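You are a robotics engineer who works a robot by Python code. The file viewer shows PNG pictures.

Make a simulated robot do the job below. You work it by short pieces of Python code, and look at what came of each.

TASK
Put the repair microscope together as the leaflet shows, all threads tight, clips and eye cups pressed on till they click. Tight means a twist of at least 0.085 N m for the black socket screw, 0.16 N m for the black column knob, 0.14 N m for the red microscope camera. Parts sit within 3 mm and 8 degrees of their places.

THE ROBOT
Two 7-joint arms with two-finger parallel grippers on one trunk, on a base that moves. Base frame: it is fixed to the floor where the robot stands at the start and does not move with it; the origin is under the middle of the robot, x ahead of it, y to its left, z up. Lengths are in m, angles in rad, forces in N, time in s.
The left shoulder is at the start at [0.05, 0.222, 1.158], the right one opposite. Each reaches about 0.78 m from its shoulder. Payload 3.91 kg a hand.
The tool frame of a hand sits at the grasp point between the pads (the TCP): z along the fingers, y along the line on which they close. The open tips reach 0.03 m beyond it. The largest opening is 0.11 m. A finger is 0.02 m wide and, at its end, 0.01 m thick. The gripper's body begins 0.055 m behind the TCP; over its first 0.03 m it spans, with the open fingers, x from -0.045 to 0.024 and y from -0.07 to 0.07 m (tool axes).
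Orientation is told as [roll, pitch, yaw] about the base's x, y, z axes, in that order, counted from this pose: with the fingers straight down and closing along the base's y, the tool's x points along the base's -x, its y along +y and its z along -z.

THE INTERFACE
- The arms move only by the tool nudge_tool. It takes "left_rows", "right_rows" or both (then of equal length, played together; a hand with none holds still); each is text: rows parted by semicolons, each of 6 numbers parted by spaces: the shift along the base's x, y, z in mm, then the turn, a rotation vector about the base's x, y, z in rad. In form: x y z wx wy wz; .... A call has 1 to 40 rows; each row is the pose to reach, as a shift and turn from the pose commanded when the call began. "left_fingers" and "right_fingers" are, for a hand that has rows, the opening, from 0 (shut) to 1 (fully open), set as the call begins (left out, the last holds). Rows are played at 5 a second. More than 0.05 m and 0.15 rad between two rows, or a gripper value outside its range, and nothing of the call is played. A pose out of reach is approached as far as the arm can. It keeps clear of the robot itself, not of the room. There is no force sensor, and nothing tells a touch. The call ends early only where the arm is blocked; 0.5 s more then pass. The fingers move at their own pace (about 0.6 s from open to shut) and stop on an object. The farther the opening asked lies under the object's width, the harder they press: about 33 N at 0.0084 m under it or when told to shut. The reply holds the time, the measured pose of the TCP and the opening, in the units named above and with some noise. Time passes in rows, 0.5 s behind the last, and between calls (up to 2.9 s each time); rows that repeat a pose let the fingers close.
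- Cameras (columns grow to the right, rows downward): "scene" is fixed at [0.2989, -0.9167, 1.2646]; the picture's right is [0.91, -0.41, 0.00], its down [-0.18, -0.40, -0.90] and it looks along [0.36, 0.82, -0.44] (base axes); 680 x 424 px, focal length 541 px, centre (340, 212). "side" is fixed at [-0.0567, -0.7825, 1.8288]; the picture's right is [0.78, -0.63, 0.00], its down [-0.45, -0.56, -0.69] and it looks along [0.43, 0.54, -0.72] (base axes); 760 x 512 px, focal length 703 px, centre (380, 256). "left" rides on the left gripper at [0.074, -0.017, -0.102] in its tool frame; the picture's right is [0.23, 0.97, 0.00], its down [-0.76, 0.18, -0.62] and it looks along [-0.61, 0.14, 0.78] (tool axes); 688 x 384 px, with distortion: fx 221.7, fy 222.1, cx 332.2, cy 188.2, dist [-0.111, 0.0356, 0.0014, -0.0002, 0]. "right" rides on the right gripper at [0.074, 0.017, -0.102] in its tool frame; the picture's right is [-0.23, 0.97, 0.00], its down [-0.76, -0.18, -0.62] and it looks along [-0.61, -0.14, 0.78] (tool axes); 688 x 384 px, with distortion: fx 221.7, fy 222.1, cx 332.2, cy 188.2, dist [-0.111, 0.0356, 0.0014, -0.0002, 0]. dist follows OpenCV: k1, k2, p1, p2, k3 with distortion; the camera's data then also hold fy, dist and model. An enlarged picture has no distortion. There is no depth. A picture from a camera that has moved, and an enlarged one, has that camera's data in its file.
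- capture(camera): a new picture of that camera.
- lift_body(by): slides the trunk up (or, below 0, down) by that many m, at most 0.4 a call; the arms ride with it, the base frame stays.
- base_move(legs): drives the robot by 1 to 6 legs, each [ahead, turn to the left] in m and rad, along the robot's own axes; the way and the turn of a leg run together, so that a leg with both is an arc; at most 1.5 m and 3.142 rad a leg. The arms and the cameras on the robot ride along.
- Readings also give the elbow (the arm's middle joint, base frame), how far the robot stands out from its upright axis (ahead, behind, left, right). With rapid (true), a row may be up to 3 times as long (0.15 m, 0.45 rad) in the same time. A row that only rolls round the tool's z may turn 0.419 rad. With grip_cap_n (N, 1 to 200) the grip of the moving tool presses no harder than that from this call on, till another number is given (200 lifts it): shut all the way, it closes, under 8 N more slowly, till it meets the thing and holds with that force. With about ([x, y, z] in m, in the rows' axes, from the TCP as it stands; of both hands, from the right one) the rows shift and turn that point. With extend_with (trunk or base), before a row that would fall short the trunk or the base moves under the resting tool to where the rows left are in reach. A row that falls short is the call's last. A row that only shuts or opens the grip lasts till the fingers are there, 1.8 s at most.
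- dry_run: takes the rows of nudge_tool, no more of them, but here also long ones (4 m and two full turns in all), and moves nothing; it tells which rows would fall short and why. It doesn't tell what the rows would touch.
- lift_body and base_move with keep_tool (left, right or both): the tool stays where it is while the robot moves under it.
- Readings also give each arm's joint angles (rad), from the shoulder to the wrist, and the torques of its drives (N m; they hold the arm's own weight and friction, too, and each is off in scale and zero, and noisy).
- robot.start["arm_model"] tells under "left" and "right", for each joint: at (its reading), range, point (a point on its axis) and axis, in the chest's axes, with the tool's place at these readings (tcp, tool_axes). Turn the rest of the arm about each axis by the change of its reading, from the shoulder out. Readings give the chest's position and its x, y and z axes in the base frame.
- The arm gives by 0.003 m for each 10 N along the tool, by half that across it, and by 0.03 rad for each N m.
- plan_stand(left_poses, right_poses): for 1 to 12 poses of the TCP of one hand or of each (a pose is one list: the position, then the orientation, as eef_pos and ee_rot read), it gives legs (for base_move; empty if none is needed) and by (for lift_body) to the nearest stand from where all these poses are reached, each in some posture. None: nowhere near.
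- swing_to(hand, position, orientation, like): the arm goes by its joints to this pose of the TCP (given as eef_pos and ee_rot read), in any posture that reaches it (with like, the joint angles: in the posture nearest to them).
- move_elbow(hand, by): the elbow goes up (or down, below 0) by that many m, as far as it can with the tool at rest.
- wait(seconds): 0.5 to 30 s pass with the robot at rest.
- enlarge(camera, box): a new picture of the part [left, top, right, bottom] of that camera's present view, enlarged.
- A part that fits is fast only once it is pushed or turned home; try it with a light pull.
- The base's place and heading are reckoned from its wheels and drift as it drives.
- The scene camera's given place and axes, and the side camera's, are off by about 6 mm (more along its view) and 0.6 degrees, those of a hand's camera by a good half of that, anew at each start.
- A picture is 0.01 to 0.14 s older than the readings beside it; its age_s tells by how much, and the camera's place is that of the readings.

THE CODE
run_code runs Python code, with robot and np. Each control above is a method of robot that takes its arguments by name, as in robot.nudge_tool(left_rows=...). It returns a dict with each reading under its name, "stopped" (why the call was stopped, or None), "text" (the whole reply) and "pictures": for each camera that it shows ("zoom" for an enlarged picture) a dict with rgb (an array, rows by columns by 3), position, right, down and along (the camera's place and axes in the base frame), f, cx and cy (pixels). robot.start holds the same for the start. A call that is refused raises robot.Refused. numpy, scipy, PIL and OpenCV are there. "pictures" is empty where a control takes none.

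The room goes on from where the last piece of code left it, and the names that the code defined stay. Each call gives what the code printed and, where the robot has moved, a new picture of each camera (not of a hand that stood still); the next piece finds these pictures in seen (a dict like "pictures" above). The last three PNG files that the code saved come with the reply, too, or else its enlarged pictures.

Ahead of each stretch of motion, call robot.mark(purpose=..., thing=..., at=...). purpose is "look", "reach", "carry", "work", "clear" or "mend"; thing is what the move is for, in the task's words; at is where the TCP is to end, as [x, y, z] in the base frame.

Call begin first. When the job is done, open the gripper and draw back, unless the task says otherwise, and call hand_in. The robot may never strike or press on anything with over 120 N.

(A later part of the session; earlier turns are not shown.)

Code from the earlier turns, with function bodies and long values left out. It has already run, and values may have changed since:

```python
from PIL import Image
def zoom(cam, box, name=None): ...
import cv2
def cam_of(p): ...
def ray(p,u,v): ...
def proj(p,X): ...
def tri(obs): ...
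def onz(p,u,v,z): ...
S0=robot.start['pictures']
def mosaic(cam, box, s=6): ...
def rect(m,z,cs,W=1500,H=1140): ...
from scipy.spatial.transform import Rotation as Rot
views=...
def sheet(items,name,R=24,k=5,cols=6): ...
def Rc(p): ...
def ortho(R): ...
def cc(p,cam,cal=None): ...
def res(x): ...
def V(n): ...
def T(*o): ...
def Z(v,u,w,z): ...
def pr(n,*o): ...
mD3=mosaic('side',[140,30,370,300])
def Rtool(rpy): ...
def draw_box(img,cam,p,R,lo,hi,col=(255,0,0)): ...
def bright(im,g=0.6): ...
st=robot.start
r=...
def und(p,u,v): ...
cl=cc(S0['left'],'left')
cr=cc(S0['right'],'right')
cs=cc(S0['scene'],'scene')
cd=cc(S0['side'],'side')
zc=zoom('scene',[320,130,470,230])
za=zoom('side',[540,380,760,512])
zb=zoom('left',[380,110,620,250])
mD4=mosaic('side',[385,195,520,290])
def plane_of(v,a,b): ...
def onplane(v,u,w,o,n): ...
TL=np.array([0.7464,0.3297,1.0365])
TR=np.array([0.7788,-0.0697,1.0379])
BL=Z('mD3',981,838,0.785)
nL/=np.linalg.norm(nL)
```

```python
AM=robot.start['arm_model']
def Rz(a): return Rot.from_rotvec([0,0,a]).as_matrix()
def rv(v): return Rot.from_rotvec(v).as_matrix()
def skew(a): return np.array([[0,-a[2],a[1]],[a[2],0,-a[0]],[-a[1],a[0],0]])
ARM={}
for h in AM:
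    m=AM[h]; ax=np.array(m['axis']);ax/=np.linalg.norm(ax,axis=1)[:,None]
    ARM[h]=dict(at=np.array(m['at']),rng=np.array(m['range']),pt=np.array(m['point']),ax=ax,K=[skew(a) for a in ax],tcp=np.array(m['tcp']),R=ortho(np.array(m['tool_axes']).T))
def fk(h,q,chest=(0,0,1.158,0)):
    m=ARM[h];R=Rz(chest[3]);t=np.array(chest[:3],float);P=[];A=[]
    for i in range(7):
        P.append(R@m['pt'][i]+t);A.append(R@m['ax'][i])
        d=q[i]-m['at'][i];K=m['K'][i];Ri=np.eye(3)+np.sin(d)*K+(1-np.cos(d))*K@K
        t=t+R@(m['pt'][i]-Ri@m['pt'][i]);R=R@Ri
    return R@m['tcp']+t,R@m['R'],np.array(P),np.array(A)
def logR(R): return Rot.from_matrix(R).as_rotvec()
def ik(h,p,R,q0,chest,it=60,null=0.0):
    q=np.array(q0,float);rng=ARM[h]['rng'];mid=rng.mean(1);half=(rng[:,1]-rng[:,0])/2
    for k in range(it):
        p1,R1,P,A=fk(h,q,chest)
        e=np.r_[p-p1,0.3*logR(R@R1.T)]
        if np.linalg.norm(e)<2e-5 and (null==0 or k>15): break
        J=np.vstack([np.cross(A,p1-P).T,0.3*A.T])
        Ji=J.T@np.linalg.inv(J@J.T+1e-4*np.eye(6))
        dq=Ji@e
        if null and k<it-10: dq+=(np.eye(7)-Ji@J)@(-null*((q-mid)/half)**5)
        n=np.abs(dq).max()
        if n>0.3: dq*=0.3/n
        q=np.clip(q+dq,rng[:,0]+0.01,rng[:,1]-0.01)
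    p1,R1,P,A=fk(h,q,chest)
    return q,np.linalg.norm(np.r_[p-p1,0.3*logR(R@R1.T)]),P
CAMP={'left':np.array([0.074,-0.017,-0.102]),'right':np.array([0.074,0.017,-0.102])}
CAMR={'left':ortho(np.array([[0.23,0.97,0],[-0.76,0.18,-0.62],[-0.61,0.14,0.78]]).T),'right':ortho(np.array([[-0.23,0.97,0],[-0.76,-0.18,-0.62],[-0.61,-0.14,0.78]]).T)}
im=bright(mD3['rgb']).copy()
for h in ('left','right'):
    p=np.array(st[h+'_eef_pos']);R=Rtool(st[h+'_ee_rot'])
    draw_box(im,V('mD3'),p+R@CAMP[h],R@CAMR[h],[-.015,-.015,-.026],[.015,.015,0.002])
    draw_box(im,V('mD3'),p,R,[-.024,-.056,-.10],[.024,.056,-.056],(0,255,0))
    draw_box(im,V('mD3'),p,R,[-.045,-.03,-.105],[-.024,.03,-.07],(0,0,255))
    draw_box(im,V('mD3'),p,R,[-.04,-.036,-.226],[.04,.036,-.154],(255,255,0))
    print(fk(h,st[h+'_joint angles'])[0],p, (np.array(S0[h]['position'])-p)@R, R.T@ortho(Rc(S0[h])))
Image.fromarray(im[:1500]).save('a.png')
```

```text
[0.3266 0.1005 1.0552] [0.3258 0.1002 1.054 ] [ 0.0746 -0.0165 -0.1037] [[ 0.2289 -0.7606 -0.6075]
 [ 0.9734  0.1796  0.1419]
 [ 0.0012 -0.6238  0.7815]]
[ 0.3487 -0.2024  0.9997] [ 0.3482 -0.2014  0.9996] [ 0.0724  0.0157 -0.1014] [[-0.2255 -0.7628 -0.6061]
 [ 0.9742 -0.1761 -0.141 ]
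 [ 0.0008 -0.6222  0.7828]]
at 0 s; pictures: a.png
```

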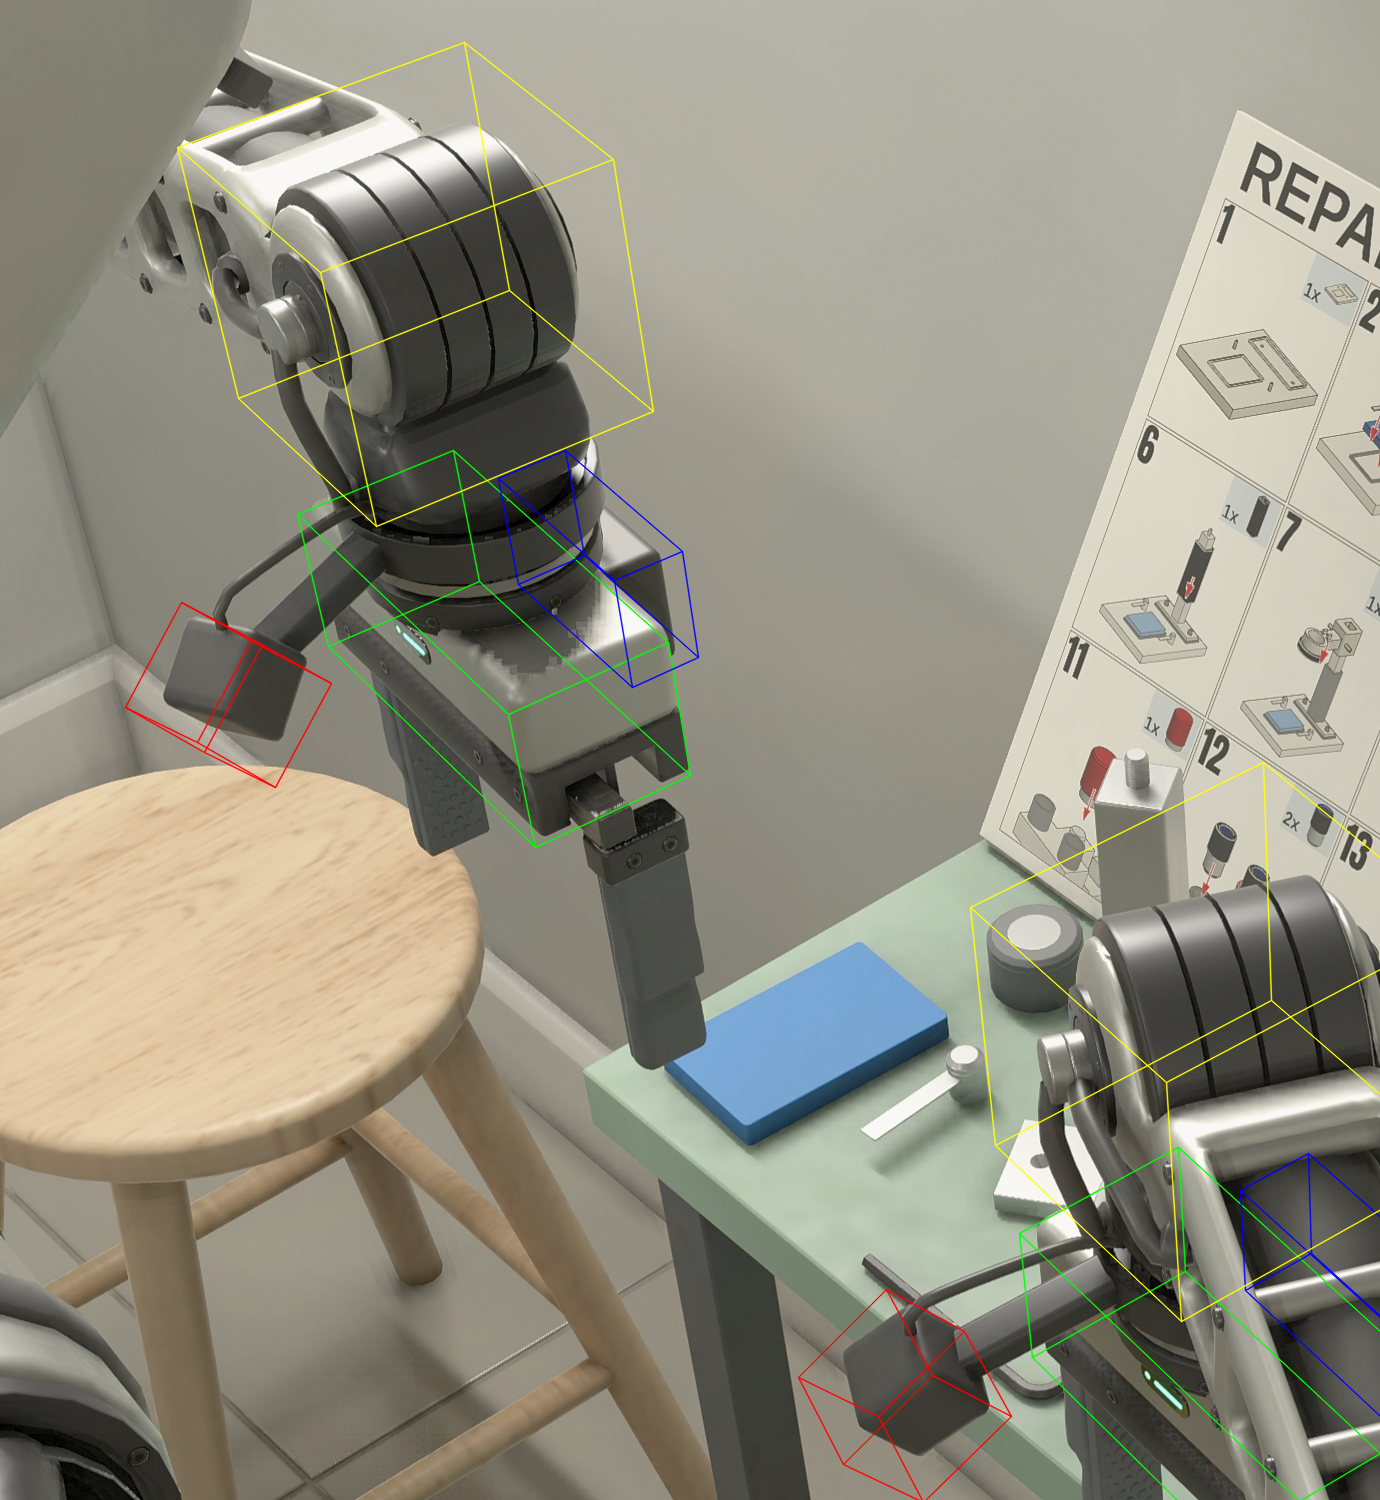

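```python
D2R=np.pi/180
R0=np.diag([-1.,1,-1])
def Ry(a): return rv([0,a,0])
def Rx(a): return rv([a,0,0])
def HR(yaw,pitch=0,roll=0): return Rz(yaw*D2R)@Ry(pitch*D2R)@Rx(roll*D2R)@R0
def boxpts(lo,hi,s=0.005):
    g=[np.linspace(a,b,max(2,int(np.ceil((b-a)/s))+1)) for a,b in zip(lo,hi)]
    G=np.stack(np.meshgrid(*g,indexing='ij'),-1);m=np.zeros(G.shape[:3],bool)
    m[0]=m[-1]=True;m[:,0]=m[:,-1]=True;m[:,:,0]=m[:,:,-1]=True
    return G[m]
def cylpts(r,z0,z1,s=0.006):
    a=np.linspace(0,2*np.pi,int(2*np.pi*r/s)+4,endpoint=False);z=np.linspace(z0,z1,int(abs(z1-z0)/s)+2)
    return np.array([[r*np.cos(t),r*np.sin(t),k] for t in a for k in z])
_hp={}
def handpts(h,o):
    key=(h,round(o,3))
    if key in _hp: return _hp[key]
    d={}
    f=np.vstack([boxpts([-.01,o/2,.003],[.01,o/2+.010,.03],.004)]); d['tip']=np.vstack([f,f*[1,-1,1]])
    f=np.vstack([boxpts([-.013,o/2,-.045],[.013,o/2+.017,.003]),boxpts([-.015,o/2,-.057],[.015,o/2+.017,-.043])]); d['finger']=np.vstack([f,f*[1,-1,1]])
    d['body']=np.vstack([boxpts([-.024,-.056,-.10],[.024,.056,-.056],.007),boxpts([-.045,-.025,-.105],[-.024,.025,-.07],.007)])
    d['flange']=cylpts(.034,-.16,-.10,.008)
    u=Rot.random(250,random_state=1).apply([0,0,1.]); d['wrist']=u*0.052+[0,0,-.19]
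    c=boxpts([-.013,-.013,-.024],[.013,.013,0.001])@CAMR[h].T+CAMP[h]
    cen=CAMP[h]-0.012*CAMR[h][:,2]
    b=np.vstack([u[:14]*0.009+np.array([.03,0,-.128])*(1-t)+cen*t for t in np.linspace(0,1,8)])
    d['cam']=np.vstack([c,b])
    _hp[key]=d;return d
def sdf(ob,X):
    L=(X-ob['p'])@ob['R']
    if ob['k']=='box': q=np.abs(L)-ob['h']
    else: q=np.stack([np.hypot(L[:,0],L[:,1])-ob['h'][0],np.abs(L[:,2])-ob['h'][1]],1)
    return np.linalg.norm(np.maximum(q,0),axis=1)+np.minimum(q.max(1),0)
def Box(x,y,z0,z1,sx,sy,yaw): return dict(k='box',p=np.array([x,y,(z0+z1)/2]),R=Rz(yaw*D2R),h=np.array([sx/2,sy/2,(z1-z0)/2]))
def Cyl(x,y,z0,z1,d): return dict(k='cyl',p=np.array([x,y,(z0+z1)/2]),R=np.eye(3),h=np.array([d/2,(z1-z0)/2]))
ZT=0.781
PL=dict(c=np.array([0.6205,-0.1655,0.799]),yaw=5.0)
def Pw(x,y,z=0): return PL['c']+Rz(PL['yaw']*D2R)@np.array([x,y,z])
def PBox(x,y,z0,z1,sx,sy): p=Pw(x,y);return Box(p[0],p[1],p[2]+z0,p[2]+z1,sx,sy,PL['yaw'])
def PCyl(x,y,z0,z1,d): p=Pw(x,y);return Cyl(p[0],p[1],p[2]+z0,p[2]+z1,d)
ey=(TL-TR)/np.linalg.norm(TL-TR); ez=np.cross(nL,ey); ez*=np.sign(ez[2])
ROOM=dict(table=Box(0.645,-0.105,ZT-0.025,ZT,0.39,0.83,4.8),wall=Box(0.838+0.2,-0.10+0.017,0,2.5,0.4,3,4.8),
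 leaf=dict(k='box',p=(TL+TR)/2-ez*0.147+nL*0.003,R=np.array([np.cross(ey,ez),ey,ez]).T,h=np.array([0.003,0.201,0.147])))
LOOSE=dict(clipL=Cyl(.518,.204,ZT,.7985,.014),clipR=Cyl(.618,-.435,ZT,.7985,.014),mat=Box(.485,.258,ZT,.791,.088,.056,2.5),
 column=Box(.541,.115,ZT,.979,.022,.022,38.6),foot=Box(.541,.115,ZT,.789,.04,.114,38.6),sleeve=Cyl(.58,.018,ZT,.8915,.046),kA=Cyl(.502,.011,ZT,.805,.036),kB=Cyl(.573,.238,ZT,.805,.036),
 eye1=Cyl(.500,-.054,ZT,.8253,.026),eye2=Cyl(.803,-.102,ZT,.8253,.026),red=Cyl(.592,-.048,ZT,.8276,.036),cup1=Cyl(.56,-.458,ZT,.798,.04),cup2=Cyl(.777,-.165,ZT,.798,.04),
 cknob=Cyl(.784,-.235,ZT,.808,.036),zoom=Cyl(.651,-.311,ZT,.867,.056),head=Box(.657,-.428,ZT,.843,.04,.10,6),head2=Box(.69,-.424,ZT,.829,.06,.04,6),
 armblk=Box(.772,-.303,ZT,.831,.052,.064,5.3),armring=Cyl(.782,-.411,ZT,.815,.072),armbar=Box(.777,-.36,ZT,.82,.03,.06,5.3),block=Box(.552,-.364,ZT,.793,.032,.10,-11),scr1=Cyl(.5544,-.3533,ZT,.805,.01),scr2=Cyl(.5594,-.3281,ZT,.805,.01))
def built():
    return dict(plate=PBox(0,0,-.018,0,.23,.16),mat=PBox(-.035,0,0,.01,.088,.056),clipL=PCyl(.0105,.052,0,.018,.014),clipR=PCyl(.0105,-.052,0,.018,.014),
      foot=PBox(.08,0,0,.008,.04,.114),column=PBox(.08,0,0,.198,.022,.022),sleeve=PBox(.08,0,0,.118,.034,.034),armblk=PBox(.072,0,.118,.168,.064,.052),armbar=PBox(.02,0,.128,.157,.06,.03),armring=PCyl(-.035,0,.118,.152,.072),
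      fknobs=PBox(.062,0,.126,.162,.036,.102),cknob=PCyl(.08,0,.188,.215,.036),zoom=PCyl(-.035,0,.105,.191,.056),head=PBox(-.045,0,.179,.222,.04,.10),head2=PBox(-.01,0,.179,.222,.06,.04),
      tubeL=PCyl(-.045,.03,.22,.241,.032),tubeR=PCyl(-.045,-.03,.22,.241,.032),red=PCyl(0,0,.22,.268,.036),eyeL=PCyl(-.045,.03,.24,.268,.026),eyeR=PCyl(-.045,-.03,.24,.268,.026))
def world(done,gone=()):
    B=built();W=dict(ROOM);W['plate']=B['plate']
    for k in done: W['A_'+k]=B[k]
    for k,v in LOOSE.items():
        if k not in gone: W[k]=v
    return W
def clear(h,p,R,o,W,skip=(),tipskip=('table','plate','A_foot')):
    best=(9,'','')
    for part,X in handpts(h,o).items():
        Xw=X@R.T+p;c=Xw.mean(0);rad=np.linalg.norm(Xw-c,axis=1).max()
        for n,ob in W.items():
            if n in skip or (part=='tip' and n in tipskip): continue
            if sdf(ob,c[None])[0]-rad>best[0]: continue
            d=sdf(ob,Xw).min()
            if d<best[0]: best=(d,part,n)
    return (round(best[0]*1000,1),)+best[1:]
def TR_(phi,th,up): # wrist lies at azimuth phi from the tip
    return HR(phi,th) if up else HR(phi-180,-th)
W=world(['mat','clipL','clipR','foot','column'],['mat','clipL','clipR','foot','column'])
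for side in (1,-1):
  S=Pw(.08,.045*side,.013)
  for hh in ('right',):
   for up in (1,0):
    for th in (15,25,35,45,55):
        ok=[]
        for phi in range(60,421,5):
            R=TR_(phi,th,up); loc=np.array([(-1 if up else 1)*0.006*min(1,th/35),0,0.025]);p=S-R@loc
            c=clear(hh,p,R,0.016,W)
            if c[0]>4: ok.append(phi)
        runs=np.split(ok,np.where(np.diff(ok)>5)[0]+1) if ok else []
        print(side,hh,'up' if up else 'down',th,[(int(r[0]),int(r[-1])) for r in runs])
```

```text
1 right up 15 []
1 right up 25 []
1 right up 35 []
1 right up 45 [(175, 195)]
1 right up 55 [(175, 200)]
1 right down 15 []
1 right down 25 []
1 right down 35 [(175, 190)]
1 right down 45 [(175, 200)]
1 right down 55 [(175, 195)]
-1 right up 15 [(220, 250)]
-1 right up 25 [(200, 260)]
-1 right up 35 [(180, 220), (235, 250), (270, 320)]
-1 right up 45 [(170, 195), (295, 310)]
-1 right up 55 [(170, 195)]
-1 right down 15 [(250, 300)]
-1 right down 25 [(200, 345)]
-1 right down 35 [(180, 230), (275, 320)]
-1 right down 45 [(170, 195), (230, 230), (295, 310)]
-1 right down 55 [(180, 195)]
at 0 s; pictures: none, as the robot has not moved
```

```python
def scan(h,S,o,W,skip,ths,loc0=0.022,thr=3,phis=range(0,360,5)):
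    for up in (1,0):
        for th in ths:
            ok=[];best=(-99,)
            for phi in phis:
                R=TR_(phi,th,up); p=S-R@np.array([(-1 if up else 1)*0.004*min(1,th/35),0,loc0])
                c=clear(h,p,R,o,W,skip)
                if c[0]>best[0]: best=c+(phi,)
                if c[0]>thr: ok.append(phi)
            runs=np.split(ok,np.where(np.diff(ok)>5)[0]+1) if ok else []
            print('up' if up else 'down',th,[(int(r[0]),int(r[-1])) for r in runs],best)
allb=list(built()); W=world(allb,[k for k in LOOSE if k not in('eye2','cup2','cup1','block')])
print('eye2');scan('right',np.array([.803,-.102,.815]),0.034,W,['eye2'],(10,20,35,50,65,75),phis=range(150,330,5))
print('cup2');scan('right',np.array([.777,-.165,.792]),0.048,W,['cup2'],(10,20,35,50),phis=range(180,360,5))
W=world(['mat','clipL','clipR','foot','column','sleeve','armblk','armbar','armring','fknobs'],['mat','clipL','clipR','foot','column','sleeve','armblk','armbar','armring','kA','kB'])
print('cknob');scan('right',np.array([.784,-.235,.801]),0.046,W,['cknob'],(0,),phis=range(0,360,5))
```

```text
eye2
up 10 [] (np.float64(-20.4), 'body', 'wall', 275)
up 20 [] (np.float64(-3.0), 'flange', 'leaf', 150)
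up 35 [] (np.float64(-2.0), 'body', 'wall', 245)
up 50 [] (np.float64(-0.4), 'body', 'A_sleeve', 250)
up 65 [] (np.float64(3.0), 'body', 'wall', 255)
up 75 [(255, 255)] (np.float64(6.1), 'body', 'wall', 255)
down 10 [] (np.float64(-1.5), 'cam', 'leaf', 180)
down 20 [] (np.float64(-2.6), 'wrist', 'leaf', 170)
down 35 [] (np.float64(-2.6), 'wrist', 'A_armblk', 245)
down 50 [] (np.float64(-0.4), 'body', 'A_sleeve', 250)
down 65 [] (np.float64(-2.9), 'flange', 'leaf', 155)
down 75 [] (np.float64(-12.3), 'cam', 'table', 150)
cup2
up 10 [] (np.float64(0.5), 'body', 'A_armblk', 265)
up 20 [(280, 280)] (np.float64(4.5), 'body', 'A_sleeve', 280)
up 35 [(265, 280)] (np.float64(3.4), 'finger', 'plate', 265)
up 50 [] (np.float64(0.5), 'wrist', 'wall', 280)
down 10 [] (np.float64(0.5), 'body', 'A_armblk', 265)
down 20 [(280, 280)] (np.float64(4.5), 'body', 'A_sleeve', 280)
down 35 [(265, 280)] (np.float64(3.4), 'finger', 'plate', 265)
down 50 [] (np.float64(1.0), 'wrist', 'wall', 280)
cknob
up 0 [(10, 135), (260, 305)] (np.float64(14.4), 'body', 'wall', 35)
down 0 [(80, 125), (190, 315)] (np.float64(14.4), 'body', 'wall', 215)
at 0 s; pictures: none, as the robot has not moved
```

```python
PL0=dict(PL)
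def runs_(ok): 
    rs=np.split(ok,np.where(np.diff(ok)>5)[0]+1) if ok else []
    return [(int(r[0]),int(r[-1])) for r in rs]
for dx,dy,dyaw in ((-.043,0,0),(-.038,-.02,0),(-.03,-.03,0),(-.043,0,15),(-.035,-.025,15)):
    PL.update(c=PL0['c']+Rz(5*D2R)@[dx,dy,0],yaw=5+dyaw)
    print('==',dx,dy,dyaw)
    W=world(['mat','clipL','clipR','foot','column'],['mat','clipL','clipR','foot','column'])
    print('plate clearance',{k:round(1000*sdf(W[k],boxpts([-.115,-.08,-.018],[.115,.08,0])@Rz(PL['yaw']*D2R).T+PL['c']).min()) for k in ('eye1','red','zoom','block','leaf')})
    for side in (1,):
      S=Pw(.08,.045*side,.013)
      for up in (1,0):
        out=[]
        for th in (25,30,35,40,45):
            ok=[]
            for phi in range(60,260,5):
                R=TR_(phi,th,up); loc=np.array([(-1 if up else 1)*0.006*min(1,th/35),0,0.025]);p=S-R@loc
                if clear('right',p,R,0.016,W)[0]>4: ok.append(phi)
            out.append((th,runs_(ok)))
        print(side,up,out)
PL.update(PL0)
```

```text
== -0.043 0 0
plate clearance {'eye1': 29, 'red': 22, 'zoom': 40, 'block': 59, 'leaf': 1}
1 1 [(25, []), (30, []), (35, [(135, 150)]), (40, [(140, 175)]), (45, [(145, 195)])]
1 0 [(25, [(145, 170)]), (30, [(145, 185)]), (35, [(145, 190)]), (40, [(145, 200)]), (45, [(145, 200)])]
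== -0.038 -0.02 0
plate clearance {'eye1': 49, 'red': 42, 'zoom': 20, 'block': 39, 'leaf': 21}
1 1 [(25, []), (30, []), (35, [(125, 150)]), (40, [(125, 175)]), (45, [(125, 195)])]
1 0 [(25, [(130, 170)]), (30, [(140, 185)]), (35, [(140, 190)]), (40, [(140, 200)]), (45, [(140, 200)])]
== -0.03 -0.03 0
plate clearance {'eye1': 59, 'red': 52, 'zoom': 10, 'block': 29, 'leaf': 31}
1 1 [(25, []), (30, []), (35, [(135, 150)]), (40, [(135, 175)]), (45, [(130, 195)])]
1 0 [(25, [(135, 170)]), (30, [(135, 185)]), (35, [(135, 190)]), (40, [(135, 200)]), (45, [(140, 200)])]
== -0.043 0 15
plate clearance {'eye1': 42, 'red': 11, 'zoom': 50, 'block': 43, 'leaf': -3}
1 1 [(25, []), (30, []), (35, []), (40, []), (45, [(200, 210)])]
1 0 [(25, []), (30, []), (35, []), (40, [(205, 215)]), (45, [(200, 215)])]
== -0.035 -0.025 15
plate clearance {'eye1': 68, 'red': 37, 'zoom': 24, 'block': 17, 'leaf': 4}
1 1 [(25, []), (30, [(115, 135)]), (35, [(115, 165)]), (40, [(120, 190)]), (45, [(120, 210)])]
1 0 [(25, [(140, 185)]), (30, [(140, 200)]), (35, [(140, 205)]), (40, [(140, 215)]), (45, [(140, 215)])]
at 0 s; pictures: none, as the robot has not moved
```

```python
for dx,dy,dyaw in ((-.040,-.016,0),):
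    PL.update(c=PL0['c']+Rz(5*D2R)@[dx,dy,0],yaw=5+dyaw)
    allb=list(built()); W=world(allb,[k for k in LOOSE if k not in('eye2','cup2','cup1','block')])
    print('eye2');scan('right',np.array([.803,-.102,.815]),0.034,W,['eye2'],(10,15,20,30,40,50,65),phis=range(150,330,5))
    print('cup2');scan('right',np.array([.777,-.165,.792]),0.048,W,['cup2'],(0,10,20,35),phis=range(180,360,5))
PL.update(PL0)
W=world([],[])
print('eye2 now');scan('right',np.array([.803,-.102,.815]),0.034,W,['eye2'],(20,30,40,50),phis=range(150,330,5))
```

```text
eye2
up 10 [] (np.float64(-20.4), 'body', 'wall', 275)
up 15 [] (np.float64(-11.7), 'cam', 'wall', 150)
up 20 [] (np.float64(-3.0), 'flange', 'leaf', 150)
up 30 [] (np.float64(0.7), 'wrist', 'A_cknob', 190)
up 40 [] (np.float64(1.5), 'wrist', 'A_armblk', 240)
up 50 [(245, 245)] (np.float64(4.8), 'tip', 'wall', 245)
up 65 [(240, 250)] (np.float64(6.1), 'tip', 'wall', 240)
down 10 [] (np.float64(-0.5), 'body', 'wall', 205)
down 15 [(200, 200)] (np.float64(3.4), 'wrist', 'leaf', 200)
down 20 [(195, 200)] (np.float64(6.1), 'body', 'leaf', 200)
down 30 [] (np.float64(2.5), 'body', 'wall', 235)
down 40 [] (np.float64(2.2), 'wrist', 'A_armblk', 240)
down 50 [(245, 245)] (np.float64(4.8), 'tip', 'wall', 245)
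down 65 [] (np.float64(2.6), 'cam', 'table', 250)
cup2
up 0 [(260, 350)] (np.float64(14.1), 'finger', 'eye2', 335)
up 10 [(250, 285)] (np.float64(10.8), 'body', 'wall', 275)
up 20 [(235, 280)] (np.float64(15.6), 'cam', 'wall', 250)
up 35 [(235, 280)] (np.float64(21.4), 'finger', 'table', 250)
down 0 [(230, 315)] (np.float64(10.9), 'body', 'wall', 275)
down 10 [(225, 285)] (np.float64(16.7), 'body', 'wall', 235)
down 20 [(230, 280)] (np.float64(19.3), 'body', 'wall', 245)
down 35 [(235, 280)] (np.float64(21.4), 'finger', 'table', 250)
eye2 now
up 20 [] (np.float64(-3.0), 'flange', 'leaf', 150)
up 30 [(190, 190), (205, 210)] (np.float64(4.4), 'body', 'leaf', 205)
up 40 [(205, 240)] (np.float64(8.5), 'tip', 'wall', 215)
up 50 [(205, 245)] (np.float64(10.6), 'tip', 'wall', 210)
down 20 [(195, 220)] (np.float64(9.3), 'body', 'wall', 215)
down 30 [(190, 190), (205, 230)] (np.float64(8.7), 'tip', 'wall', 215)
down 40 [(205, 240)] (np.float64(8.5), 'tip', 'wall', 215)
down 50 [(205, 245)] (np.float64(10.6), 'tip', 'wall', 210)
at 0 s; pictures: none, as the robot has not moved
```

```python
def P2(S,R,loc=(0,0,0.022)): return (np.array(S)-R@np.array(loc),R)
KP={'left':{
 'clipL pick':P2((.518,.204,.792),HR(9)),'clipL put':P2(Pw(.0105,.052,.011),HR(5)),'mat pick':P2((.485,.258,.794),HR(2)),'mat put':P2(Pw(-.035,0,.013),HR(5)),
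 'col pick':P2((.541,.115,.95),HR(38.6)),'col put':P2(Pw(.08,0,.17),HR(5)),'sleeve pick':P2((.58,.018,.875),HR(20,-35)),'sleeve hi':P2(Pw(.08,0,.30),HR(5,-35)),'sleeve put':P2(Pw(.08,0,.10),HR(5,-35)),
 'kB pick':P2((.573,.238,.80),HR(0,-45)),'red pick':P2((.592,-.048,.82),HR(0)),'red put':P2(Pw(0,0,.26),HR(0)),'eye1':P2((.5,-.054,.815),HR(0))},
 'right':{'clipR pick':P2((.618,-.435,.792),HR(96)),'clipR put':P2(Pw(.0105,-.052,.011),HR(5)),'eye2':P2((.803,-.102,.815),TR_(215,25,0)),'cup2':P2((.777,-.165,.795),TR_(215,10,0)),
 'W1':P2((.544,-.401,.803),TR_(169,45,0)),'W1up':P2((.544,-.401,.803),TR_(169,45,1)),'Lscr':P2(Pw(.08,.045,.013),TR_(185,45,0)),'Lscrup':P2(Pw(.08,.045,.013),TR_(185,45,1)),'Rscr200':P2(Pw(.08,-.045,.013),TR_(200,25,0)),'Rscr340':P2(Pw(.08,-.045,.013),TR_(340,25,0)),
 'arm pick':P2((.776,-.345,.81),HR(95)),'arm hi':P2(Pw(.035,0,.235),HR(5)),'cknob':P2((.784,-.235,.80),HR(35)),'cknob put':P2(Pw(.08,0,.21),HR(0)),'zoom':P2((.651,-.311,.85),HR(0)),'zoom hi':P2(Pw(-.035,0,.23),HR(0)),
 'cup1':P2((.56,-.458,.795),HR(0)),'cup put':P2(Pw(-.045,.03,.28),HR(0))}}
Q0={h:np.array(st[h+'_joint angles']) for h in ('left','right')}
def evalbase(ch,verbose=False):
    worst=[]
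    for h in KP:
        for n,(p,R) in KP[h].items():
            best=None
            for j7 in (0,3.1,1.5):
                q0=Q0[h].copy();q0[6]+=j7
                q,e,P=ik(h,p,R,q0,ch,it=45,null=0.1)
                m=np.minimum(q-ARM[h]['rng'][:,0],ARM[h]['rng'][:,1]-q); m[3]=min(m[3],q[3]-0.3)
                sc=m.min() if e<1e-3 else -e*10
                if best is None or sc>best[0]: best=(sc,int(m.argmin())+1,q,P[3])
                if sc>0.25: break
            worst.append((round(float(best[0]),2),h[0],n,best[1]))
            if verbose: print(h,n,round(best[0],2),np.round(best[2],2),np.round(best[3],2))
    return sorted(worst)[:5]
for ch in ((.20,-.075,1.158,0),(.24,-.075,1.158,0),(.28,-.075,1.158,0),(.24,-.075,1.22,0),(.24,-.11,1.158,0.085),(.24,-.03,1.158,0),(.22,-.075,1.10,0.085)):
    print(ch,evalbase(ch))
```

```text
(0.2, -0.075, 1.158, 0) [(-1.54, 'r', 'W1', 5), (-1.54, 'r', 'W1up', 5), (-1.26, 'l', 'kB pick', 5), (-0.1, 'r', 'cknob', 7), (0.01, 'r', 'cup2', 7)]
(0.24, -0.075, 1.158, 0) [(-2.07, 'r', 'W1', 4), (-2.07, 'r', 'W1up', 4), (-1.82, 'l', 'kB pick', 5), (-0.14, 'r', 'cknob', 7), (0.02, 'r', 'Lscrup', 5)]
(0.28, -0.075, 1.158, 0) [(-2.85, 'r', 'W1', 4), (-2.85, 'r', 'W1up', 4), (-2.47, 'l', 'kB pick', 4), (-0.13, 'l', 'col pick', 4), (0.01, 'r', 'Lscrup', 5)]
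(0.24, -0.075, 1.22, 0) [(-2.45, 'r', 'W1', 5), (-2.45, 'r', 'W1up', 5), (-2.27, 'l', 'kB pick', 5), (-0.13, 'r', 'cknob', 7), (-0.11, 'r', 'Lscrup', 5)]
(0.24, -0.11, 1.158, 0.085) [(-2.37, 'r', 'W1up', 4), (-2.34, 'r', 'W1', 4), (-1.45, 'l', 'kB pick', 5), (0.06, 'r', 'Lscrup', 5), (0.08, 'r', 'cknob', 7)]
(0.24, -0.03, 1.158, 0) [(-2.06, 'r', 'W1up', 5), (-2.05, 'r', 'W1', 5), (-1.77, 'l', 'kB pick', 5), (-0.17, 'r', 'cknob', 7), (-0.13, 'r', 'Lscrup', 5)]
(0.22, -0.075, 1.1, 0.085) [(-1.72, 'r', 'W1up', 4), (-1.69, 'r', 'W1', 4), (-0.54, 'l', 'kB pick', 5), (-0.08, 'r', 'cknob', 7), (0.13, 'l', 'col put', 2)]
at 0 s; pictures: none, as the robot has not moved
```

```python
def rot(a,t): K=skew(a);return np.eye(3)+np.sin(t)*K+(1-np.cos(t))*K@K
def sub1(a,u,v):
    u=u-a*(a@u);v=v-a*(a@v);return np.arctan2(a@np.cross(u,v),u@v)
def dec3(a1,a2,a3,R):
    # R=rot(a1,t1)rot(a2,t2)rot(a3,t3)
    v=R@a3; c=a1@v
    A=a1@a3-(a1@a2)*(a2@a3);B=a1@np.cross(a2,a3);C=c-(a1@a2)*(a2@a3)
    n=np.hypot(A,B)
    if abs(C)>n: return []
    out=[]
    for s in (1,-1):
        t2=np.arctan2(B,A)+s*np.arccos(C/n); w=rot(a2,t2)@a3; t1=sub1(a1,w,v)
        R3=(rot(a1,t1)@rot(a2,t2)).T@R; x=np.cross(a3,a2); t3=sub1(a3,x,R3@x); out.append((t1,t2,t3))
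    return out
def wrap(a): return (a+np.pi)%(2*np.pi)-np.pi
def ikall(h,p,R,ch,psis=np.arange(0,360,10)):
    m=ARM[h];Rc_=Rz(ch[3]);p=Rc_.T@(p-np.array(ch[:3]));R=Rc_.T@R
    S=m['pt'][1];E=m['pt'][3];Wp=m['pt'][5];ax=m['ax'];wl=m['R'].T@(Wp-m['tcp']);Wt=p+R@wl;d=np.linalg.norm(Wt-S)
    q4=np.linspace(0.16,m['rng'][3,1],60)
    if 'dt' not in m: m['dt']=np.array([np.linalg.norm(E+rot(ax[3],t-m['at'][3])@(Wp-E)-S) for t in q4])
    if d>m['dt'][0] or d<m['dt'][-1]: return []
    t4=np.interp(d,m['dt'][::-1],q4[::-1]);R4=rot(ax[3],t4-m['at'][3]);W1=E+R4@(Wp-E)-S
    n1=W1/np.linalg.norm(W1);e1=(E-S)-n1*((E-S)@n1);e1/=np.linalg.norm(e1);F1=np.array([n1,e1,np.cross(n1,e1)]).T
    n2=(Wt-S)/d;sg=1 if h=='left' else -1
    out_=np.array([0,sg,0.]);u=out_-n2*(out_@n2);u/=np.linalg.norm(u);up=np.cross(n2,u)*sg
    sols=[]
    for ps in psis:
        e2=u*np.cos(ps*D2R)+up*np.sin(ps*D2R);Rs=np.array([n2,e2,np.cross(n2,e2)]).T@F1.T
        Rw=(Rs@R4).T@R@m['R'].T
        for a in dec3(ax[0],ax[1],ax[2],Rs):
            qa=wrap(np.array(a)+m['at'][:3])
            if (qa<m['rng'][:3,0]).any() or (qa>m['rng'][:3,1]).any(): continue
            for b in dec3(ax[4],ax[5],ax[6],Rw):
                q=np.r_[qa,t4,wrap(np.array(b)+m['at'][4:])]
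                mg=np.minimum(q-m['rng'][:,0],m['rng'][:,1]-q)
                if mg.min()>0: sols.append((mg.min(),int(mg.argmin())+1,int(wrap(ps*D2R)/D2R),q,Rc_@(S+Rs@(E-S))+ch[:3]))
    return sols
for h in ('left','right'):
    s_=ikall(h,np.array(st[h+'_eef_pos']),Rtool(st[h+'_ee_rot']),(0,0,1.158,0))
    for a in s_: print(h,round(a[0],2),a[1],a[2],np.round(a[3],2),np.round(a[4],2))
def evalbase(ch,verbose=False):
    worst=[]
    for h in KP:
        for n,(p,R) in KP[h].items():
            s_=[a for a in ikall(h,p,R,ch,np.arange(-70,71,10)) if a[3][5]>-0.3]
            if not s_: worst.append((-1,h[0],n,0));continue
            b=max(s_,key=lambda a:a[0]); worst.append((round(float(b[0]),2),h[0],n,b[1]))
            if verbose: print(h,n,round(b[0],2),'psi',s_[0][2],b[2],s_[-1][2],np.round(b[3],2),np.round(b[4],2))
    return sorted(worst)[:6]
for ch in ((.16,-.075,1.158,0),(.20,-.075,1.158,0),(.22,-.075,1.158,0),(.24,-.075,1.158,0),(.22,-.075,1.22,0),(.20,-.11,1.158,0.085),(.22,-.03,1.158,0),(.20,-.05,1.10,0.085),(.2,0,1.158,0)):
    print(ch,evalbase(ch))
```

```text
left 0.36 4 0 [ 1.87  0.65 -1.57  2.15 -1.27  1.59 -1.64] [0.29 0.39 1.23]
left 0.36 4 0 [ 1.87  0.65 -1.57  2.15  1.87 -1.59  1.51] [0.29 0.39 1.23]
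left 0.06 2 9 [-1.08  2.51  1.37  2.15 -1.19  1.44 -1.69] [0.27 0.38 1.27]
left 0.06 2 9 [-1.08  2.51  1.37  2.15  1.95 -1.44  1.45] [0.27 0.38 1.27]
left 0.36 4 9 [ 2.06  0.63 -1.77  2.15 -1.19  1.44 -1.69] [0.27 0.38 1.27]
left 0.36 4 9 [ 2.06  0.63 -1.77  2.15  1.95 -1.44  1.45] [0.27 0.38 1.27]
left 0.01 2 20 [-0.9   2.55  1.18  2.15 -1.1   1.3  -1.75] [0.26 0.37 1.31]
left 0.01 2 20 [-0.9   2.55  1.18  2.15  2.05 -1.3   1.39] [0.26 0.37 1.31]
left 0.36 4 20 [ 2.24  0.59 -1.96  2.15 -1.1   1.3  -1.75] [0.26 0.37 1.31]
left 0.36 4 20 [ 2.24  0.59 -1.96  2.15  2.05 -1.3   1.39] [0.26 0.37 1.31]
left 0.36 4 29 [ 2.4   0.52 -2.13  2.15 -0.99  1.17 -1.84] [0.24 0.36 1.35]
left 0.36 4 29 [ 2.4   0.52 -2.13  2.15  2.15 -1.17  1.3 ] [0.24 0.36 1.35]
left 0.28 3 40 [ 2.53  0.43 -2.28  2.15 -0.86  1.04 -1.94] [0.22 0.33 1.38]
left 0.28 3 40 [ 2.53  0.43 -2.28  2.15  2.28 -1.04  1.2 ] [0.22 0.33 1.38]
left 0.15 3 49 [ 2.65  0.33 -2.41  2.15 -0.71  0.93 -2.07] [0.2 0.3 1.4]
left 0.15 3 49 [ 2.65  0.33 -2.41  2.15  2.43 -0.93  1.07] [0.2 0.3 1.4]
left 0.04 3 59 [ 2.75  0.21 -2.52  2.15 -0.53  0.84 -2.24] [0.18 0.27 1.42]
left 0.04 3 59 [ 2.75  0.21 -2.52  2.15  2.61 -0.84  0.9 ] [0.18 0.27 1.42]
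left 0.11 6 -19 [ 1.51  0.59 -1.18  2.15 -1.42  1.89 -1.56] [0.31 0.37 1.15]
left 0.11 6 -19 [ 1.51  0.59 -1.18  2.15  1.73 -1.89  1.58] [0.31 0.37 1.15]
left 0.27 6 -9 [ 1.68  0.63 -1.37  2.15 -1.34  1.74 -1.6 ] [0.3  0.38 1.19]
left 0.27 6 -9 [ 1.68  0.63 -1.37  2.15  1.8  -1.74  1.55] [0.3  0.38 1.19]
right 0.31 4 0 [ 1.68  1.01 -1.57  2.2  -1.47  1.61 -1.94] [ 0.23 -0.46  1.18]
right 0.31 4 0 [ 1.68  1.01 -1.57  2.2   1.67 -1.61  1.2 ] [ 0.23 -0.46  1.18]
right 0.31 4 9 [ 1.95  0.98 -1.89  2.2  -1.4   1.45 -1.96] [ 0.22 -0.46  1.22]
right 0.31 4 9 [ 1.95  0.98 -1.89  2.2   1.74 -1.45  1.18] [ 0.22 -0.46  1.22]
right 0.2 1 20 [-0.95  2.23  0.98  2.2  -1.32  1.3  -1.99] [ 0.22 -0.45  1.26]
right 0.2 1 20 [-0.95  2.23  0.98  2.2   1.82 -1.3   1.15] [ 0.22 -0.45  1.26]
right 0.31 4 20 [ 2.19  0.91 -2.16  2.2  -1.32  1.3  -1.99] [ 0.22 -0.45  1.26]
right 0.31 4 20 [ 2.19  0.91 -2.16  2.2   1.82 -1.3   1.15] [ 0.22 -0.45  1.26]
right 0.24 2 29 [-0.77  2.33  0.76  2.2  -1.23  1.14 -2.04] [ 0.21 -0.43  1.3 ]
right 0.24 2 29 [-0.77  2.33  0.76  2.2   1.92 -1.14  1.1 ] [ 0.21 -0.43  1.3 ]
right 0.18 3 29 [ 2.37  0.81 -2.38  2.2  -1.23  1.14 -2.04] [ 0.21 -0.43  1.3 ]
right 0.18 3 29 [ 2.37  0.81 -2.38  2.2   1.92 -1.14  1.1 ] [ 0.21 -0.43  1.3 ]
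right 0.12 2 40 [-0.64  2.45  0.58  2.2  -1.12  1.   -2.11] [ 0.2  -0.4   1.34]
right 0.12 2 40 [-0.64  2.45  0.58  2.2   2.02 -1.    1.03] [ 0.2  -0.4   1.34]
right 0.01 3 40 [ 2.5   0.69 -2.56  2.2  -1.12  1.   -2.11] [ 0.2  -0.4   1.34]
right 0.01 3 40 [ 2.5   0.69 -2.56  2.2   2.02 -1.    1.03] [ 0.2  -0.4   1.34]
right 0.08 6 -19 [ 1.16  0.91 -0.98  2.2  -1.62  1.92 -1.93] [ 0.23 -0.45  1.09]
right 0.09 6 -19 [ 1.16  0.91 -0.98  2.2   1.52 -1.92  1.21] [ 0.23 -0.45  1.09]
right 0.24 6 -9 [ 1.4   0.98 -1.25  2.2  -1.55  1.76 -1.93] [ 0.23 -0.46  1.13]
right 0.24 6 -9 [ 1.4   0.98 -1.25  2.2   1.59 -1.76  1.21] [ 0.23 -0.46  1.13]
(0.16, -0.075, 1.158, 0) [(-1, 'r', 'Rscr340', 0), (-1, 'r', 'W1', 0), (-1, 'r', 'W1up', 0), (-1, 'r', 'cknob', 0), (0.05, 'l', 'kB pick', 5), (0.08, 'l', 'col put', 2)]
(0.2, -0.075, 1.158, 0) [(-1, 'r', 'W1', 0), (-1, 'r', 'W1up', 0), (0.04, 'r', 'cup2', 5), (0.05, 'l', 'kB pick', 5), (0.17, 'r', 'cknob', 7), (0.21, 'r', 'Lscr', 5)]
(0.22, -0.075, 1.158, 0) [(-1, 'r', 'W1', 0), (-1, 'r', 'W1up', 0), (0.04, 'l', 'kB pick', 5), (0.12, 'r', 'cknob', 7), (0.12, 'r', 'cup2', 7), (0.19, 'r', 'Lscr', 5)]
(0.24, -0.075, 1.158, 0) [(0.04, 'l', 'kB pick', 5), (0.05, 'r', 'W1', 5), (0.05, 'r', 'W1up', 5), (0.09, 'r', 'cknob', 7), (0.13, 'l', 'col pick', 4), (0.16, 'r', 'Lscr', 5)]
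(0.22, -0.075, 1.22, 0) [(0.05, 'r', 'cup2', 7), (0.09, 'r', 'Lscr', 5), (0.09, 'r', 'Lscrup', 5), (0.11, 'r', 'W1', 5), (0.11, 'r', 'W1up', 5), (0.13, 'l', 'kB pick', 5)]
(0.2, -0.11, 1.158, 0.085) [(-1, 'r', 'W1', 0), (-1, 'r', 'W1up', 0), (0.08, 'r', 'cknob', 7), (0.12, 'l', 'kB pick', 5), (0.14, 'r', 'cup2', 7), (0.23, 'l', 'col put', 2)]
(0.22, -0.03, 1.158, 0) [(-1, 'l', 'kB pick', 0), (0.07, 'r', 'cup2', 5), (0.1, 'r', 'Lscr', 5), (0.1, 'r', 'Lscrup', 5), (0.1, 'r', 'W1', 5), (0.1, 'r', 'W1up', 5)]
(0.2, -0.05, 1.1, 0.085) [(-1, 'l', 'col put', 0), (0.01, 'r', 'W1', 4), (0.01, 'r', 'W1up', 4), (0.02, 'l', 'kB pick', 5), (0.09, 'l', 'red put', 2), (0.1, 'r', 'cup2', 7)]
(0.2, 0, 1.158, 0) [(-1, 'l', 'col put', 0), (-1, 'l', 'kB pick', 0), (0.04, 'l', 'red put', 2), (0.06, 'r', 'Lscr', 5), (0.06, 'r', 'Lscrup', 5), (0.07, 'l', 'mat put', 2)]
at 0 s; pictures: none, as the robot has not moved
```

```python
def show(h,p,R,ch,psis=np.arange(-90,71,15),br=None):
    for a in ikall(h,p,R,ch,psis):
        if a[3][0]<-0.3 and a[3][1]>1.6: continue
        if br is None or np.sign(a[3][5])==br: print('  ',round(a[0],2),a[1],a[2],np.round(a[3],2),np.round(a[4],2))
for ch in ((.21,-.06,1.158,0),(.21,-.06,1.22,0)):
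  print('=====',ch)
  for n,(p,R) in dict(W1=P2((.544,-.401,.803),TR_(169,35,0)),S2=P2((.559,-.328,.803),TR_(215,35,0)),L175=P2(Pw(.08,.045,.013),TR_(175,40,0)),L200=P2(Pw(.08,.045,.013),TR_(200,40,0)),R200=P2(Pw(.08,-.045,.013),TR_(200,25,0)),R270=P2(Pw(.08,-.045,.013),TR_(270,25,0)),R340=P2(Pw(.08,-.045,.013),TR_(340,25,0))).items():
    print(n);show('right',p,R,ch,np.arange(-40,61,20))
```

```text
-1.9   1.8  -2.64  1.35 -1.3 ] [ 0.53 -0.37  1.08]
   0.66 6 20 [ 1.31  0.36 -1.9   1.8   0.5  -1.35  1.84] [ 0.53 -0.37  1.08]
   0.36 5 40 [ 1.56  0.24 -2.2   1.8  -2.5   1.2  -1.06] [ 0.55 -0.34  1.14]
   0.37 3 40 [ 1.56  0.24 -2.2   1.8   0.64 -1.2   2.08] [ 0.55 -0.34  1.14]
   0.11 3 59 [ 1.75  0.05 -2.45  1.8  -2.4   1.02 -0.82] [ 0.56 -0.29  1.2 ]
   0.11 3 59 [ 1.75  0.05 -2.45  1.8   0.74 -1.02  2.32] [ 0.56 -0.29  1.2 ]
L200
   0.64 4 -40 [ 0.45  0.39 -0.85  1.87  0.22 -1.27  0.6 ] [ 0.39 -0.38  0.91]
   0.05 5 -20 [ 0.71  0.54 -1.18  1.87 -2.81  1.19 -2.25] [ 0.44 -0.42  0.96]
   0.64 4 -20 [ 0.71  0.54 -1.18  1.87  0.33 -1.19  0.89] [ 0.44 -0.42  0.96]
   0.13 5 0 [ 1.03  0.59 -1.57  1.87 -2.74  1.08 -1.96] [ 0.48 -0.43  1.03]
   0.64 4 0 [ 1.03  0.59 -1.57  1.87  0.41 -1.08  1.18] [ 0.48 -0.43  1.03]
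   0.17 5 20 [ 1.35  0.54 -1.96  1.87 -2.69  0.97 -1.65] [ 0.52 -0.42  1.09]
   0.61 3 20 [ 1.35  0.54 -1.96  1.87  0.45 -0.97  1.49] [ 0.52 -0.42  1.09]
   0.17 5 40 [ 1.62  0.39 -2.29  1.87 -2.69  0.84 -1.33] [ 0.54 -0.38  1.16]
   0.28 3 40 [ 1.62  0.39 -2.29  1.87  0.45 -0.84  1.82] [ 0.54 -0.38  1.16]
   0.01 3 59 [ 1.81  0.18 -2.56  1.87 -2.76  0.72 -0.95] [ 0.55 -0.32  1.21]
   0.01 3 59 [ 1.81  0.18 -2.56  1.87  0.38 -0.72  2.19] [ 0.55 -0.32  1.21]
R200
   0.28 7 -40 [ 0.55  0.54 -0.74  1.8  -2.55  1.44 -2.72] [ 0.41 -0.42  0.94]
   0.57 6 -40 [ 0.55  0.54 -0.74  1.8   0.59 -1.44  0.42] [ 0.41 -0.42  0.94]
   0.48 5 -20 [ 0.81  0.7  -1.11  1.8  -2.38  1.27 -2.5 ] [ 0.44 -0.46  1.  ]
   0.71 4 -20 [ 0.81  0.7  -1.11  1.8   0.76 -1.27  0.64] [ 0.44 -0.46  1.  ]
   0.61 5 0 [ 1.17  0.76 -1.57  1.8  -2.25  1.06 -2.29] [ 0.47 -0.47  1.07]
   0.71 4 0 [ 1.17  0.76 -1.57  1.8   0.89 -1.06  0.85] [ 0.47 -0.47  1.07]
   0.54 3 20 [ 1.52  0.7  -2.03  1.8  -2.16  0.84 -2.09] [ 0.5  -0.46  1.14]
   0.54 3 20 [ 1.52  0.7  -2.03  1.8   0.98 -0.84  1.05] [ 0.5  -0.46  1.14]
   0.16 3 40 [ 1.78  0.54 -2.41  1.8  -2.12  0.6  -1.87] [ 0.52 -0.42  1.2 ]
   0.16 3 40 [ 1.78  0.54 -2.41  1.8   1.02 -0.6   1.28] [ 0.52 -0.42  1.2 ]
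R270
   0.5 6 -40 [ 0.74  0.53 -0.73  1.42 -1.94  1.5   2.11] [ 0.45 -0.42  0.97]
   0.5 6 -40 [ 0.74  0.53 -0.73  1.42  1.21 -1.5  -1.04] [ 0.45 -0.42  0.97]
   0.73 6 -20 [ 0.95  0.67 -1.12  1.42 -1.68  1.28  2.16] [ 0.46 -0.45  1.02]
   0.73 6 -20 [ 0.95  0.67 -1.12  1.42  1.46 -1.28 -0.98] [ 0.46 -0.45  1.02]
   0.85 7 0 [ 1.24  0.72 -1.57  1.42 -1.42  1.05  2.16] [ 0.48 -0.46  1.08]
   0.96 6 0 [ 1.24  0.72 -1.57  1.42  1.72 -1.05 -0.99] [ 0.48 -0.46  1.08]
   0.54 3 20 [ 1.52  0.67 -2.02  1.42 -1.1   0.83  2.07] [ 0.5  -0.45  1.14]
   0.54 3 20 [ 1.52  0.67 -2.02  1.42  2.04 -0.83 -1.07] [ 0.5  -0.45  1.14]
   0.15 3 40 [ 1.74  0.53 -2.41  1.42 -0.68  0.65  1.85] [ 0.52 -0.42  1.19]
   0.15 3 40 [ 1.74  0.53 -2.41  1.42  2.46 -0.65 -1.29] [ 0.52 -0.42  1.19]
R340
   0.12 6 -40 [ 1.02  0.22 -0.85  0.83 -2.03  1.89  0.8 ] [ 0.52 -0.33  1.02]
   0.12 6 -40 [ 1.02  0.22 -0.85  0.83  1.11 -1.89 -2.34] [ 0.52 -0.33  1.02]
   0.25 6 -20 [ 1.15  0.29 -1.21  0.83 -1.7   1.75  0.84] [ 0.53 -0.35  1.04]
   0.25 6 -20 [ 1.15  0.29 -1.21  0.83  1.44 -1.75 -2.3 ] [ 0.53 -0.35  1.04]
   0.39 6 0 [ 1.29  0.32 -1.57  0.83 -1.38  1.61  0.84] [ 0.54 -0.36  1.08]
   0.39 6 0 [ 1.29  0.32 -1.57  0.83  1.76 -1.61 -2.3 ] [ 0.54 -0.36  1.08]
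   0.53 6 20 [ 1.43  0.29 -1.93  0.83 -1.06  1.48  0.79] [ 0.55 -0.35  1.11]
   0.53 6 20 [ 1.43  0.29 -1.93  0.83  2.08 -1.48 -2.35] [ 0.55 -0.35  1.11]
   0.28 3 40 [ 1.55  0.22 -2.29  0.83 -0.73  1.37  0.7 ] [ 0.55 -0.33  1.14]
   0.28 3 40 [ 1.55  0.22 -2.29  0.83  2.41 -1.37 -2.44] [ 0.55 -0.33  1.14]
===== (0.21, -0.06, 1.22, 0)
W1
   0.34 4 -40 [-0.54  0.91 -0.14  2.17  0.15 -0.96  0.95] [ 0.18 -0.51  1.05]
   0.34 4 -20 [-0.35  1.2  -0.48  2.17  0.08 -0.92  1.34] [ 0.24 -0.56  1.1 ]
   0.34 4 0 [ 0.59  1.37 -1.57  2.17 -0.01 -0.91  1.74] [ 0.3  -0.57  1.16]
S2
   0.04 7 -40 [-0.41  0.91 -0.15  2.06 -2.31  0.79  2.96] [ 0.2  -0.52  1.04]
   0.45 4 -40 [-0.41  0.91 -0.15  2.06  0.84 -0.78 -0.18] [ 0.2  -0.52  1.04]
   0.02 7 -20 [-0.22  1.19 -0.51  2.06 -2.4   0.57 -2.98] [ 0.25 -0.56  1.1 ]
   0.45 4 -20 [-0.22  1.19 -0.51  2.06  0.74 -0.57  0.16] [ 0.25 -0.56  1.1 ]
   0.14 5 0 [ 0.69  1.36 -1.57  2.06 -2.73  0.4  -2.42] [ 0.31 -0.57  1.16]
   0.45 4 0 [ 0.69  1.36 -1.57  2.06  0.42 -0.4   0.72] [ 0.31 -0.57  1.16]
L175
   0.61 2 -40 [ 0.39  0.21 -0.93  1.64 -0.16 -1.34  1.05] [ 0.38 -0.33  0.95]
   0.64 6 -20 [ 0.62  0.33 -1.24  1.64  0.02 -1.36  1.32] [ 0.43 -0.36  0.99]
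   0.67 6 0 [ 0.89  0.37 -1.57  1.64  0.19 -1.33  1.58] [ 0.48 -0.37  1.04]
   0.08 5 20 [ 1.15  0.33 -1.9   1.64 -2.78  1.26 -1.3 ] [ 0.52 -0.36  1.1 ]
   0.66 3 20 [ 1.15  0.33 -1.9   1.64  0.36 -1.26  1.84] [ 0.52 -0.36  1.1 ]
   0.23 5 40 [ 1.38  0.21 -2.21  1.64 -2.64  1.15 -1.05] [ 0.55 -0.33  1.15]
   0.36 3 40 [ 1.38  0.21 -2.21  1.64  0.5  -1.15  2.09] [ 0.55 -0.33  1.15]
   0.09 3 59 [ 1.56  0.03 -2.47  1.64 -2.52  1.02 -0.8 ] [ 0.56 -0.28  1.2 ]
   0.09 3 59 [ 1.56  0.03 -2.47  1.64  0.62 -1.02  2.34] [ 0.56 -0.28  1.2 ]
L200
   0.76 2 -40 [ 0.36  0.36 -0.86  1.72  0.14 -1.08  0.58] [ 0.37 -0.37  0.96]
   0.79 4 -20 [ 0.6   0.49 -1.19  1.72  0.22 -1.03  0.88] [ 0.42 -0.41  1.  ]
   0.79 4 0 [ 0.9   0.54 -1.57  1.72  0.27 -0.97  1.19] [ 0.47 -0.42  1.05]
   0.03 5 20 [ 1.19  0.49 -1.95  1.72 -2.84  0.89 -1.63] [ 0.51 -0.41  1.11]
   0.62 3 20 [ 1.19  0.49 -1.95  1.72  0.3  -0.89  1.51] [ 0.51 -0.41  1.11]
   0.02 5 40 [ 1.44  0.36 -2.29  1.72 -2.84  0.81 -1.29] [ 0.54 -0.37  1.17]
   0.28 3 40 [ 1.44  0.36 -2.29  1.72  0.3  -0.81  1.85] [ 0.54 -0.37  1.17]
   0.0 3 59 [ 1.61  0.16 -2.56  1.72  0.26 -0.73  2.22] [ 0.56 -0.32  1.22]
R200
   0.24 5 -40 [ 0.47  0.5  -0.76  1.67 -2.63  1.28 -2.77] [ 0.39 -0.41  0.99]
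   0.73 6 -40 [ 0.47  0.5  -0.76  1.67  0.52 -1.28  0.38] [ 0.39 -0.41  0.99]
   0.38 5 -20 [ 0.71  0.65 -1.13  1.67 -2.48  1.13 -2.53] [ 0.43 -0.45  1.04]
   0.84 4 -20 [ 0.71  0.65 -1.13  1.67  0.66 -1.13  0.61] [ 0.43 -0.45  1.04]
   0.5 5 0 [ 1.03  0.7  -1.57  1.67 -2.36  0.96 -2.3 ] [ 0.47 -0.46  1.1 ]
   0.84 4 0 [ 1.03  0.7  -1.57  1.67  0.78 -0.96  0.84] [ 0.47 -0.46  1.1 ]
   0.55 3 20 [ 1.35  0.65 -2.01  1.67 -2.29  0.76 -2.07] [ 0.5  -0.45  1.16]
   0.55 3 20 [ 1.35  0.65 -2.01  1.67  0.85 -0.76  1.08] [ 0.5  -0.45  1.16]
   0.18 3 40 [ 1.59  0.5  -2.38  1.67 -2.28  0.56 -1.79] [ 0.53 -0.41  1.21]
   0.18 3 40 [ 1.59  0.5  -2.38  1.67  0.86 -0.56  1.35] [ 0.53 -0.41  1.21]
R270
   0.63 6 -40 [ 0.68  0.49 -0.76  1.28 -1.98  1.38  1.99] [ 0.44 -0.41  1.02]
   0.63 6 -40 [ 0.68  0.49 -0.76  1.28  1.16 -1.38 -1.15] [ 0.44 -0.41  1.02]
   0.83 6 -20 [ 0.87  0.61 -1.14  1.28 -1.72  1.18  2.05] [ 0.46 -0.44  1.06]
   0.83 6 -20 [ 0.87  0.61 -1.14  1.28  1.43 -1.18 -1.09] [ 0.46 -0.44  1.06]
   0.95 7 0 [ 1.12  0.65 -1.57  1.28 -1.44  0.97  2.06] [ 0.48 -0.45  1.11]
   0.99 3 0 [ 1.12  0.65 -1.57  1.28  1.7  -0.97 -1.09] [ 0.48 -0.45  1.11]
   0.57 3 20 [ 1.36  0.61 -2.    1.28 -1.11  0.76  1.98] [ 0.51 -0.44  1.16]
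   0.57 3 20 [ 1.36  0.61 -2.    1.28  2.04 -0.76 -1.17] [ 0.51 -0.44  1.16]
   0.18 3 40 [ 1.56  0.49 -2.38  1.28 -0.66  0.6   1.76] [ 0.53 -0.41  1.2 ]
   0.18 3 40 [ 1.56  0.49 -2.38  1.28  2.48 -0.6  -1.38] [ 0.53 -0.41  1.2 ]
R340
   0.27 6 -40 [ 1.    0.13 -0.87  0.58 -2.1   1.74  0.66] [ 0.52 -0.31  1.07]
   0.27 6 -40 [ 1.    0.13 -0.87  0.58  1.04 -1.74 -2.48] [ 0.52 -0.31  1.07]
   0.37 6 -20 [ 1.09  0.18 -1.22  0.58 -1.76  1.64  0.69] [ 0.53 -0.32  1.09]
   0.37 6 -20 [ 1.09  0.18 -1.22  0.58  1.38 -1.64 -2.45] [ 0.53 -0.32  1.09]
   0.47 6 0 [ 1.18  0.2  -1.57  0.58 -1.43  1.54  0.7 ] [ 0.53 -0.32  1.11]
   0.47 6 0 [ 1.18  0.2  -1.57  0.58  1.71 -1.54 -2.45] [ 0.53 -0.32  1.11]
   0.54 4 20 [ 1.28  0.18 -1.92  0.58 -1.09  1.45  0.67] [ 0.54 -0.32  1.13]
   0.53 7 20 [ 1.28  0.18 -1.92  0.58  2.05 -1.44 -2.48] [ 0.54 -0.32  1.13]
   0.29 3 40 [ 1.37  0.13 -2.27  0.58 -0.75  1.37  0.6 ] [ 0.55 -0.31  1.15]
   0.29 3 40 [ 1.37  0.13 -2.27  0.58  2.4  -1.36 -2.54] [ 0.55 -0.31  1.15]
at 0 s; pictures: none, as the robot has not moved
```

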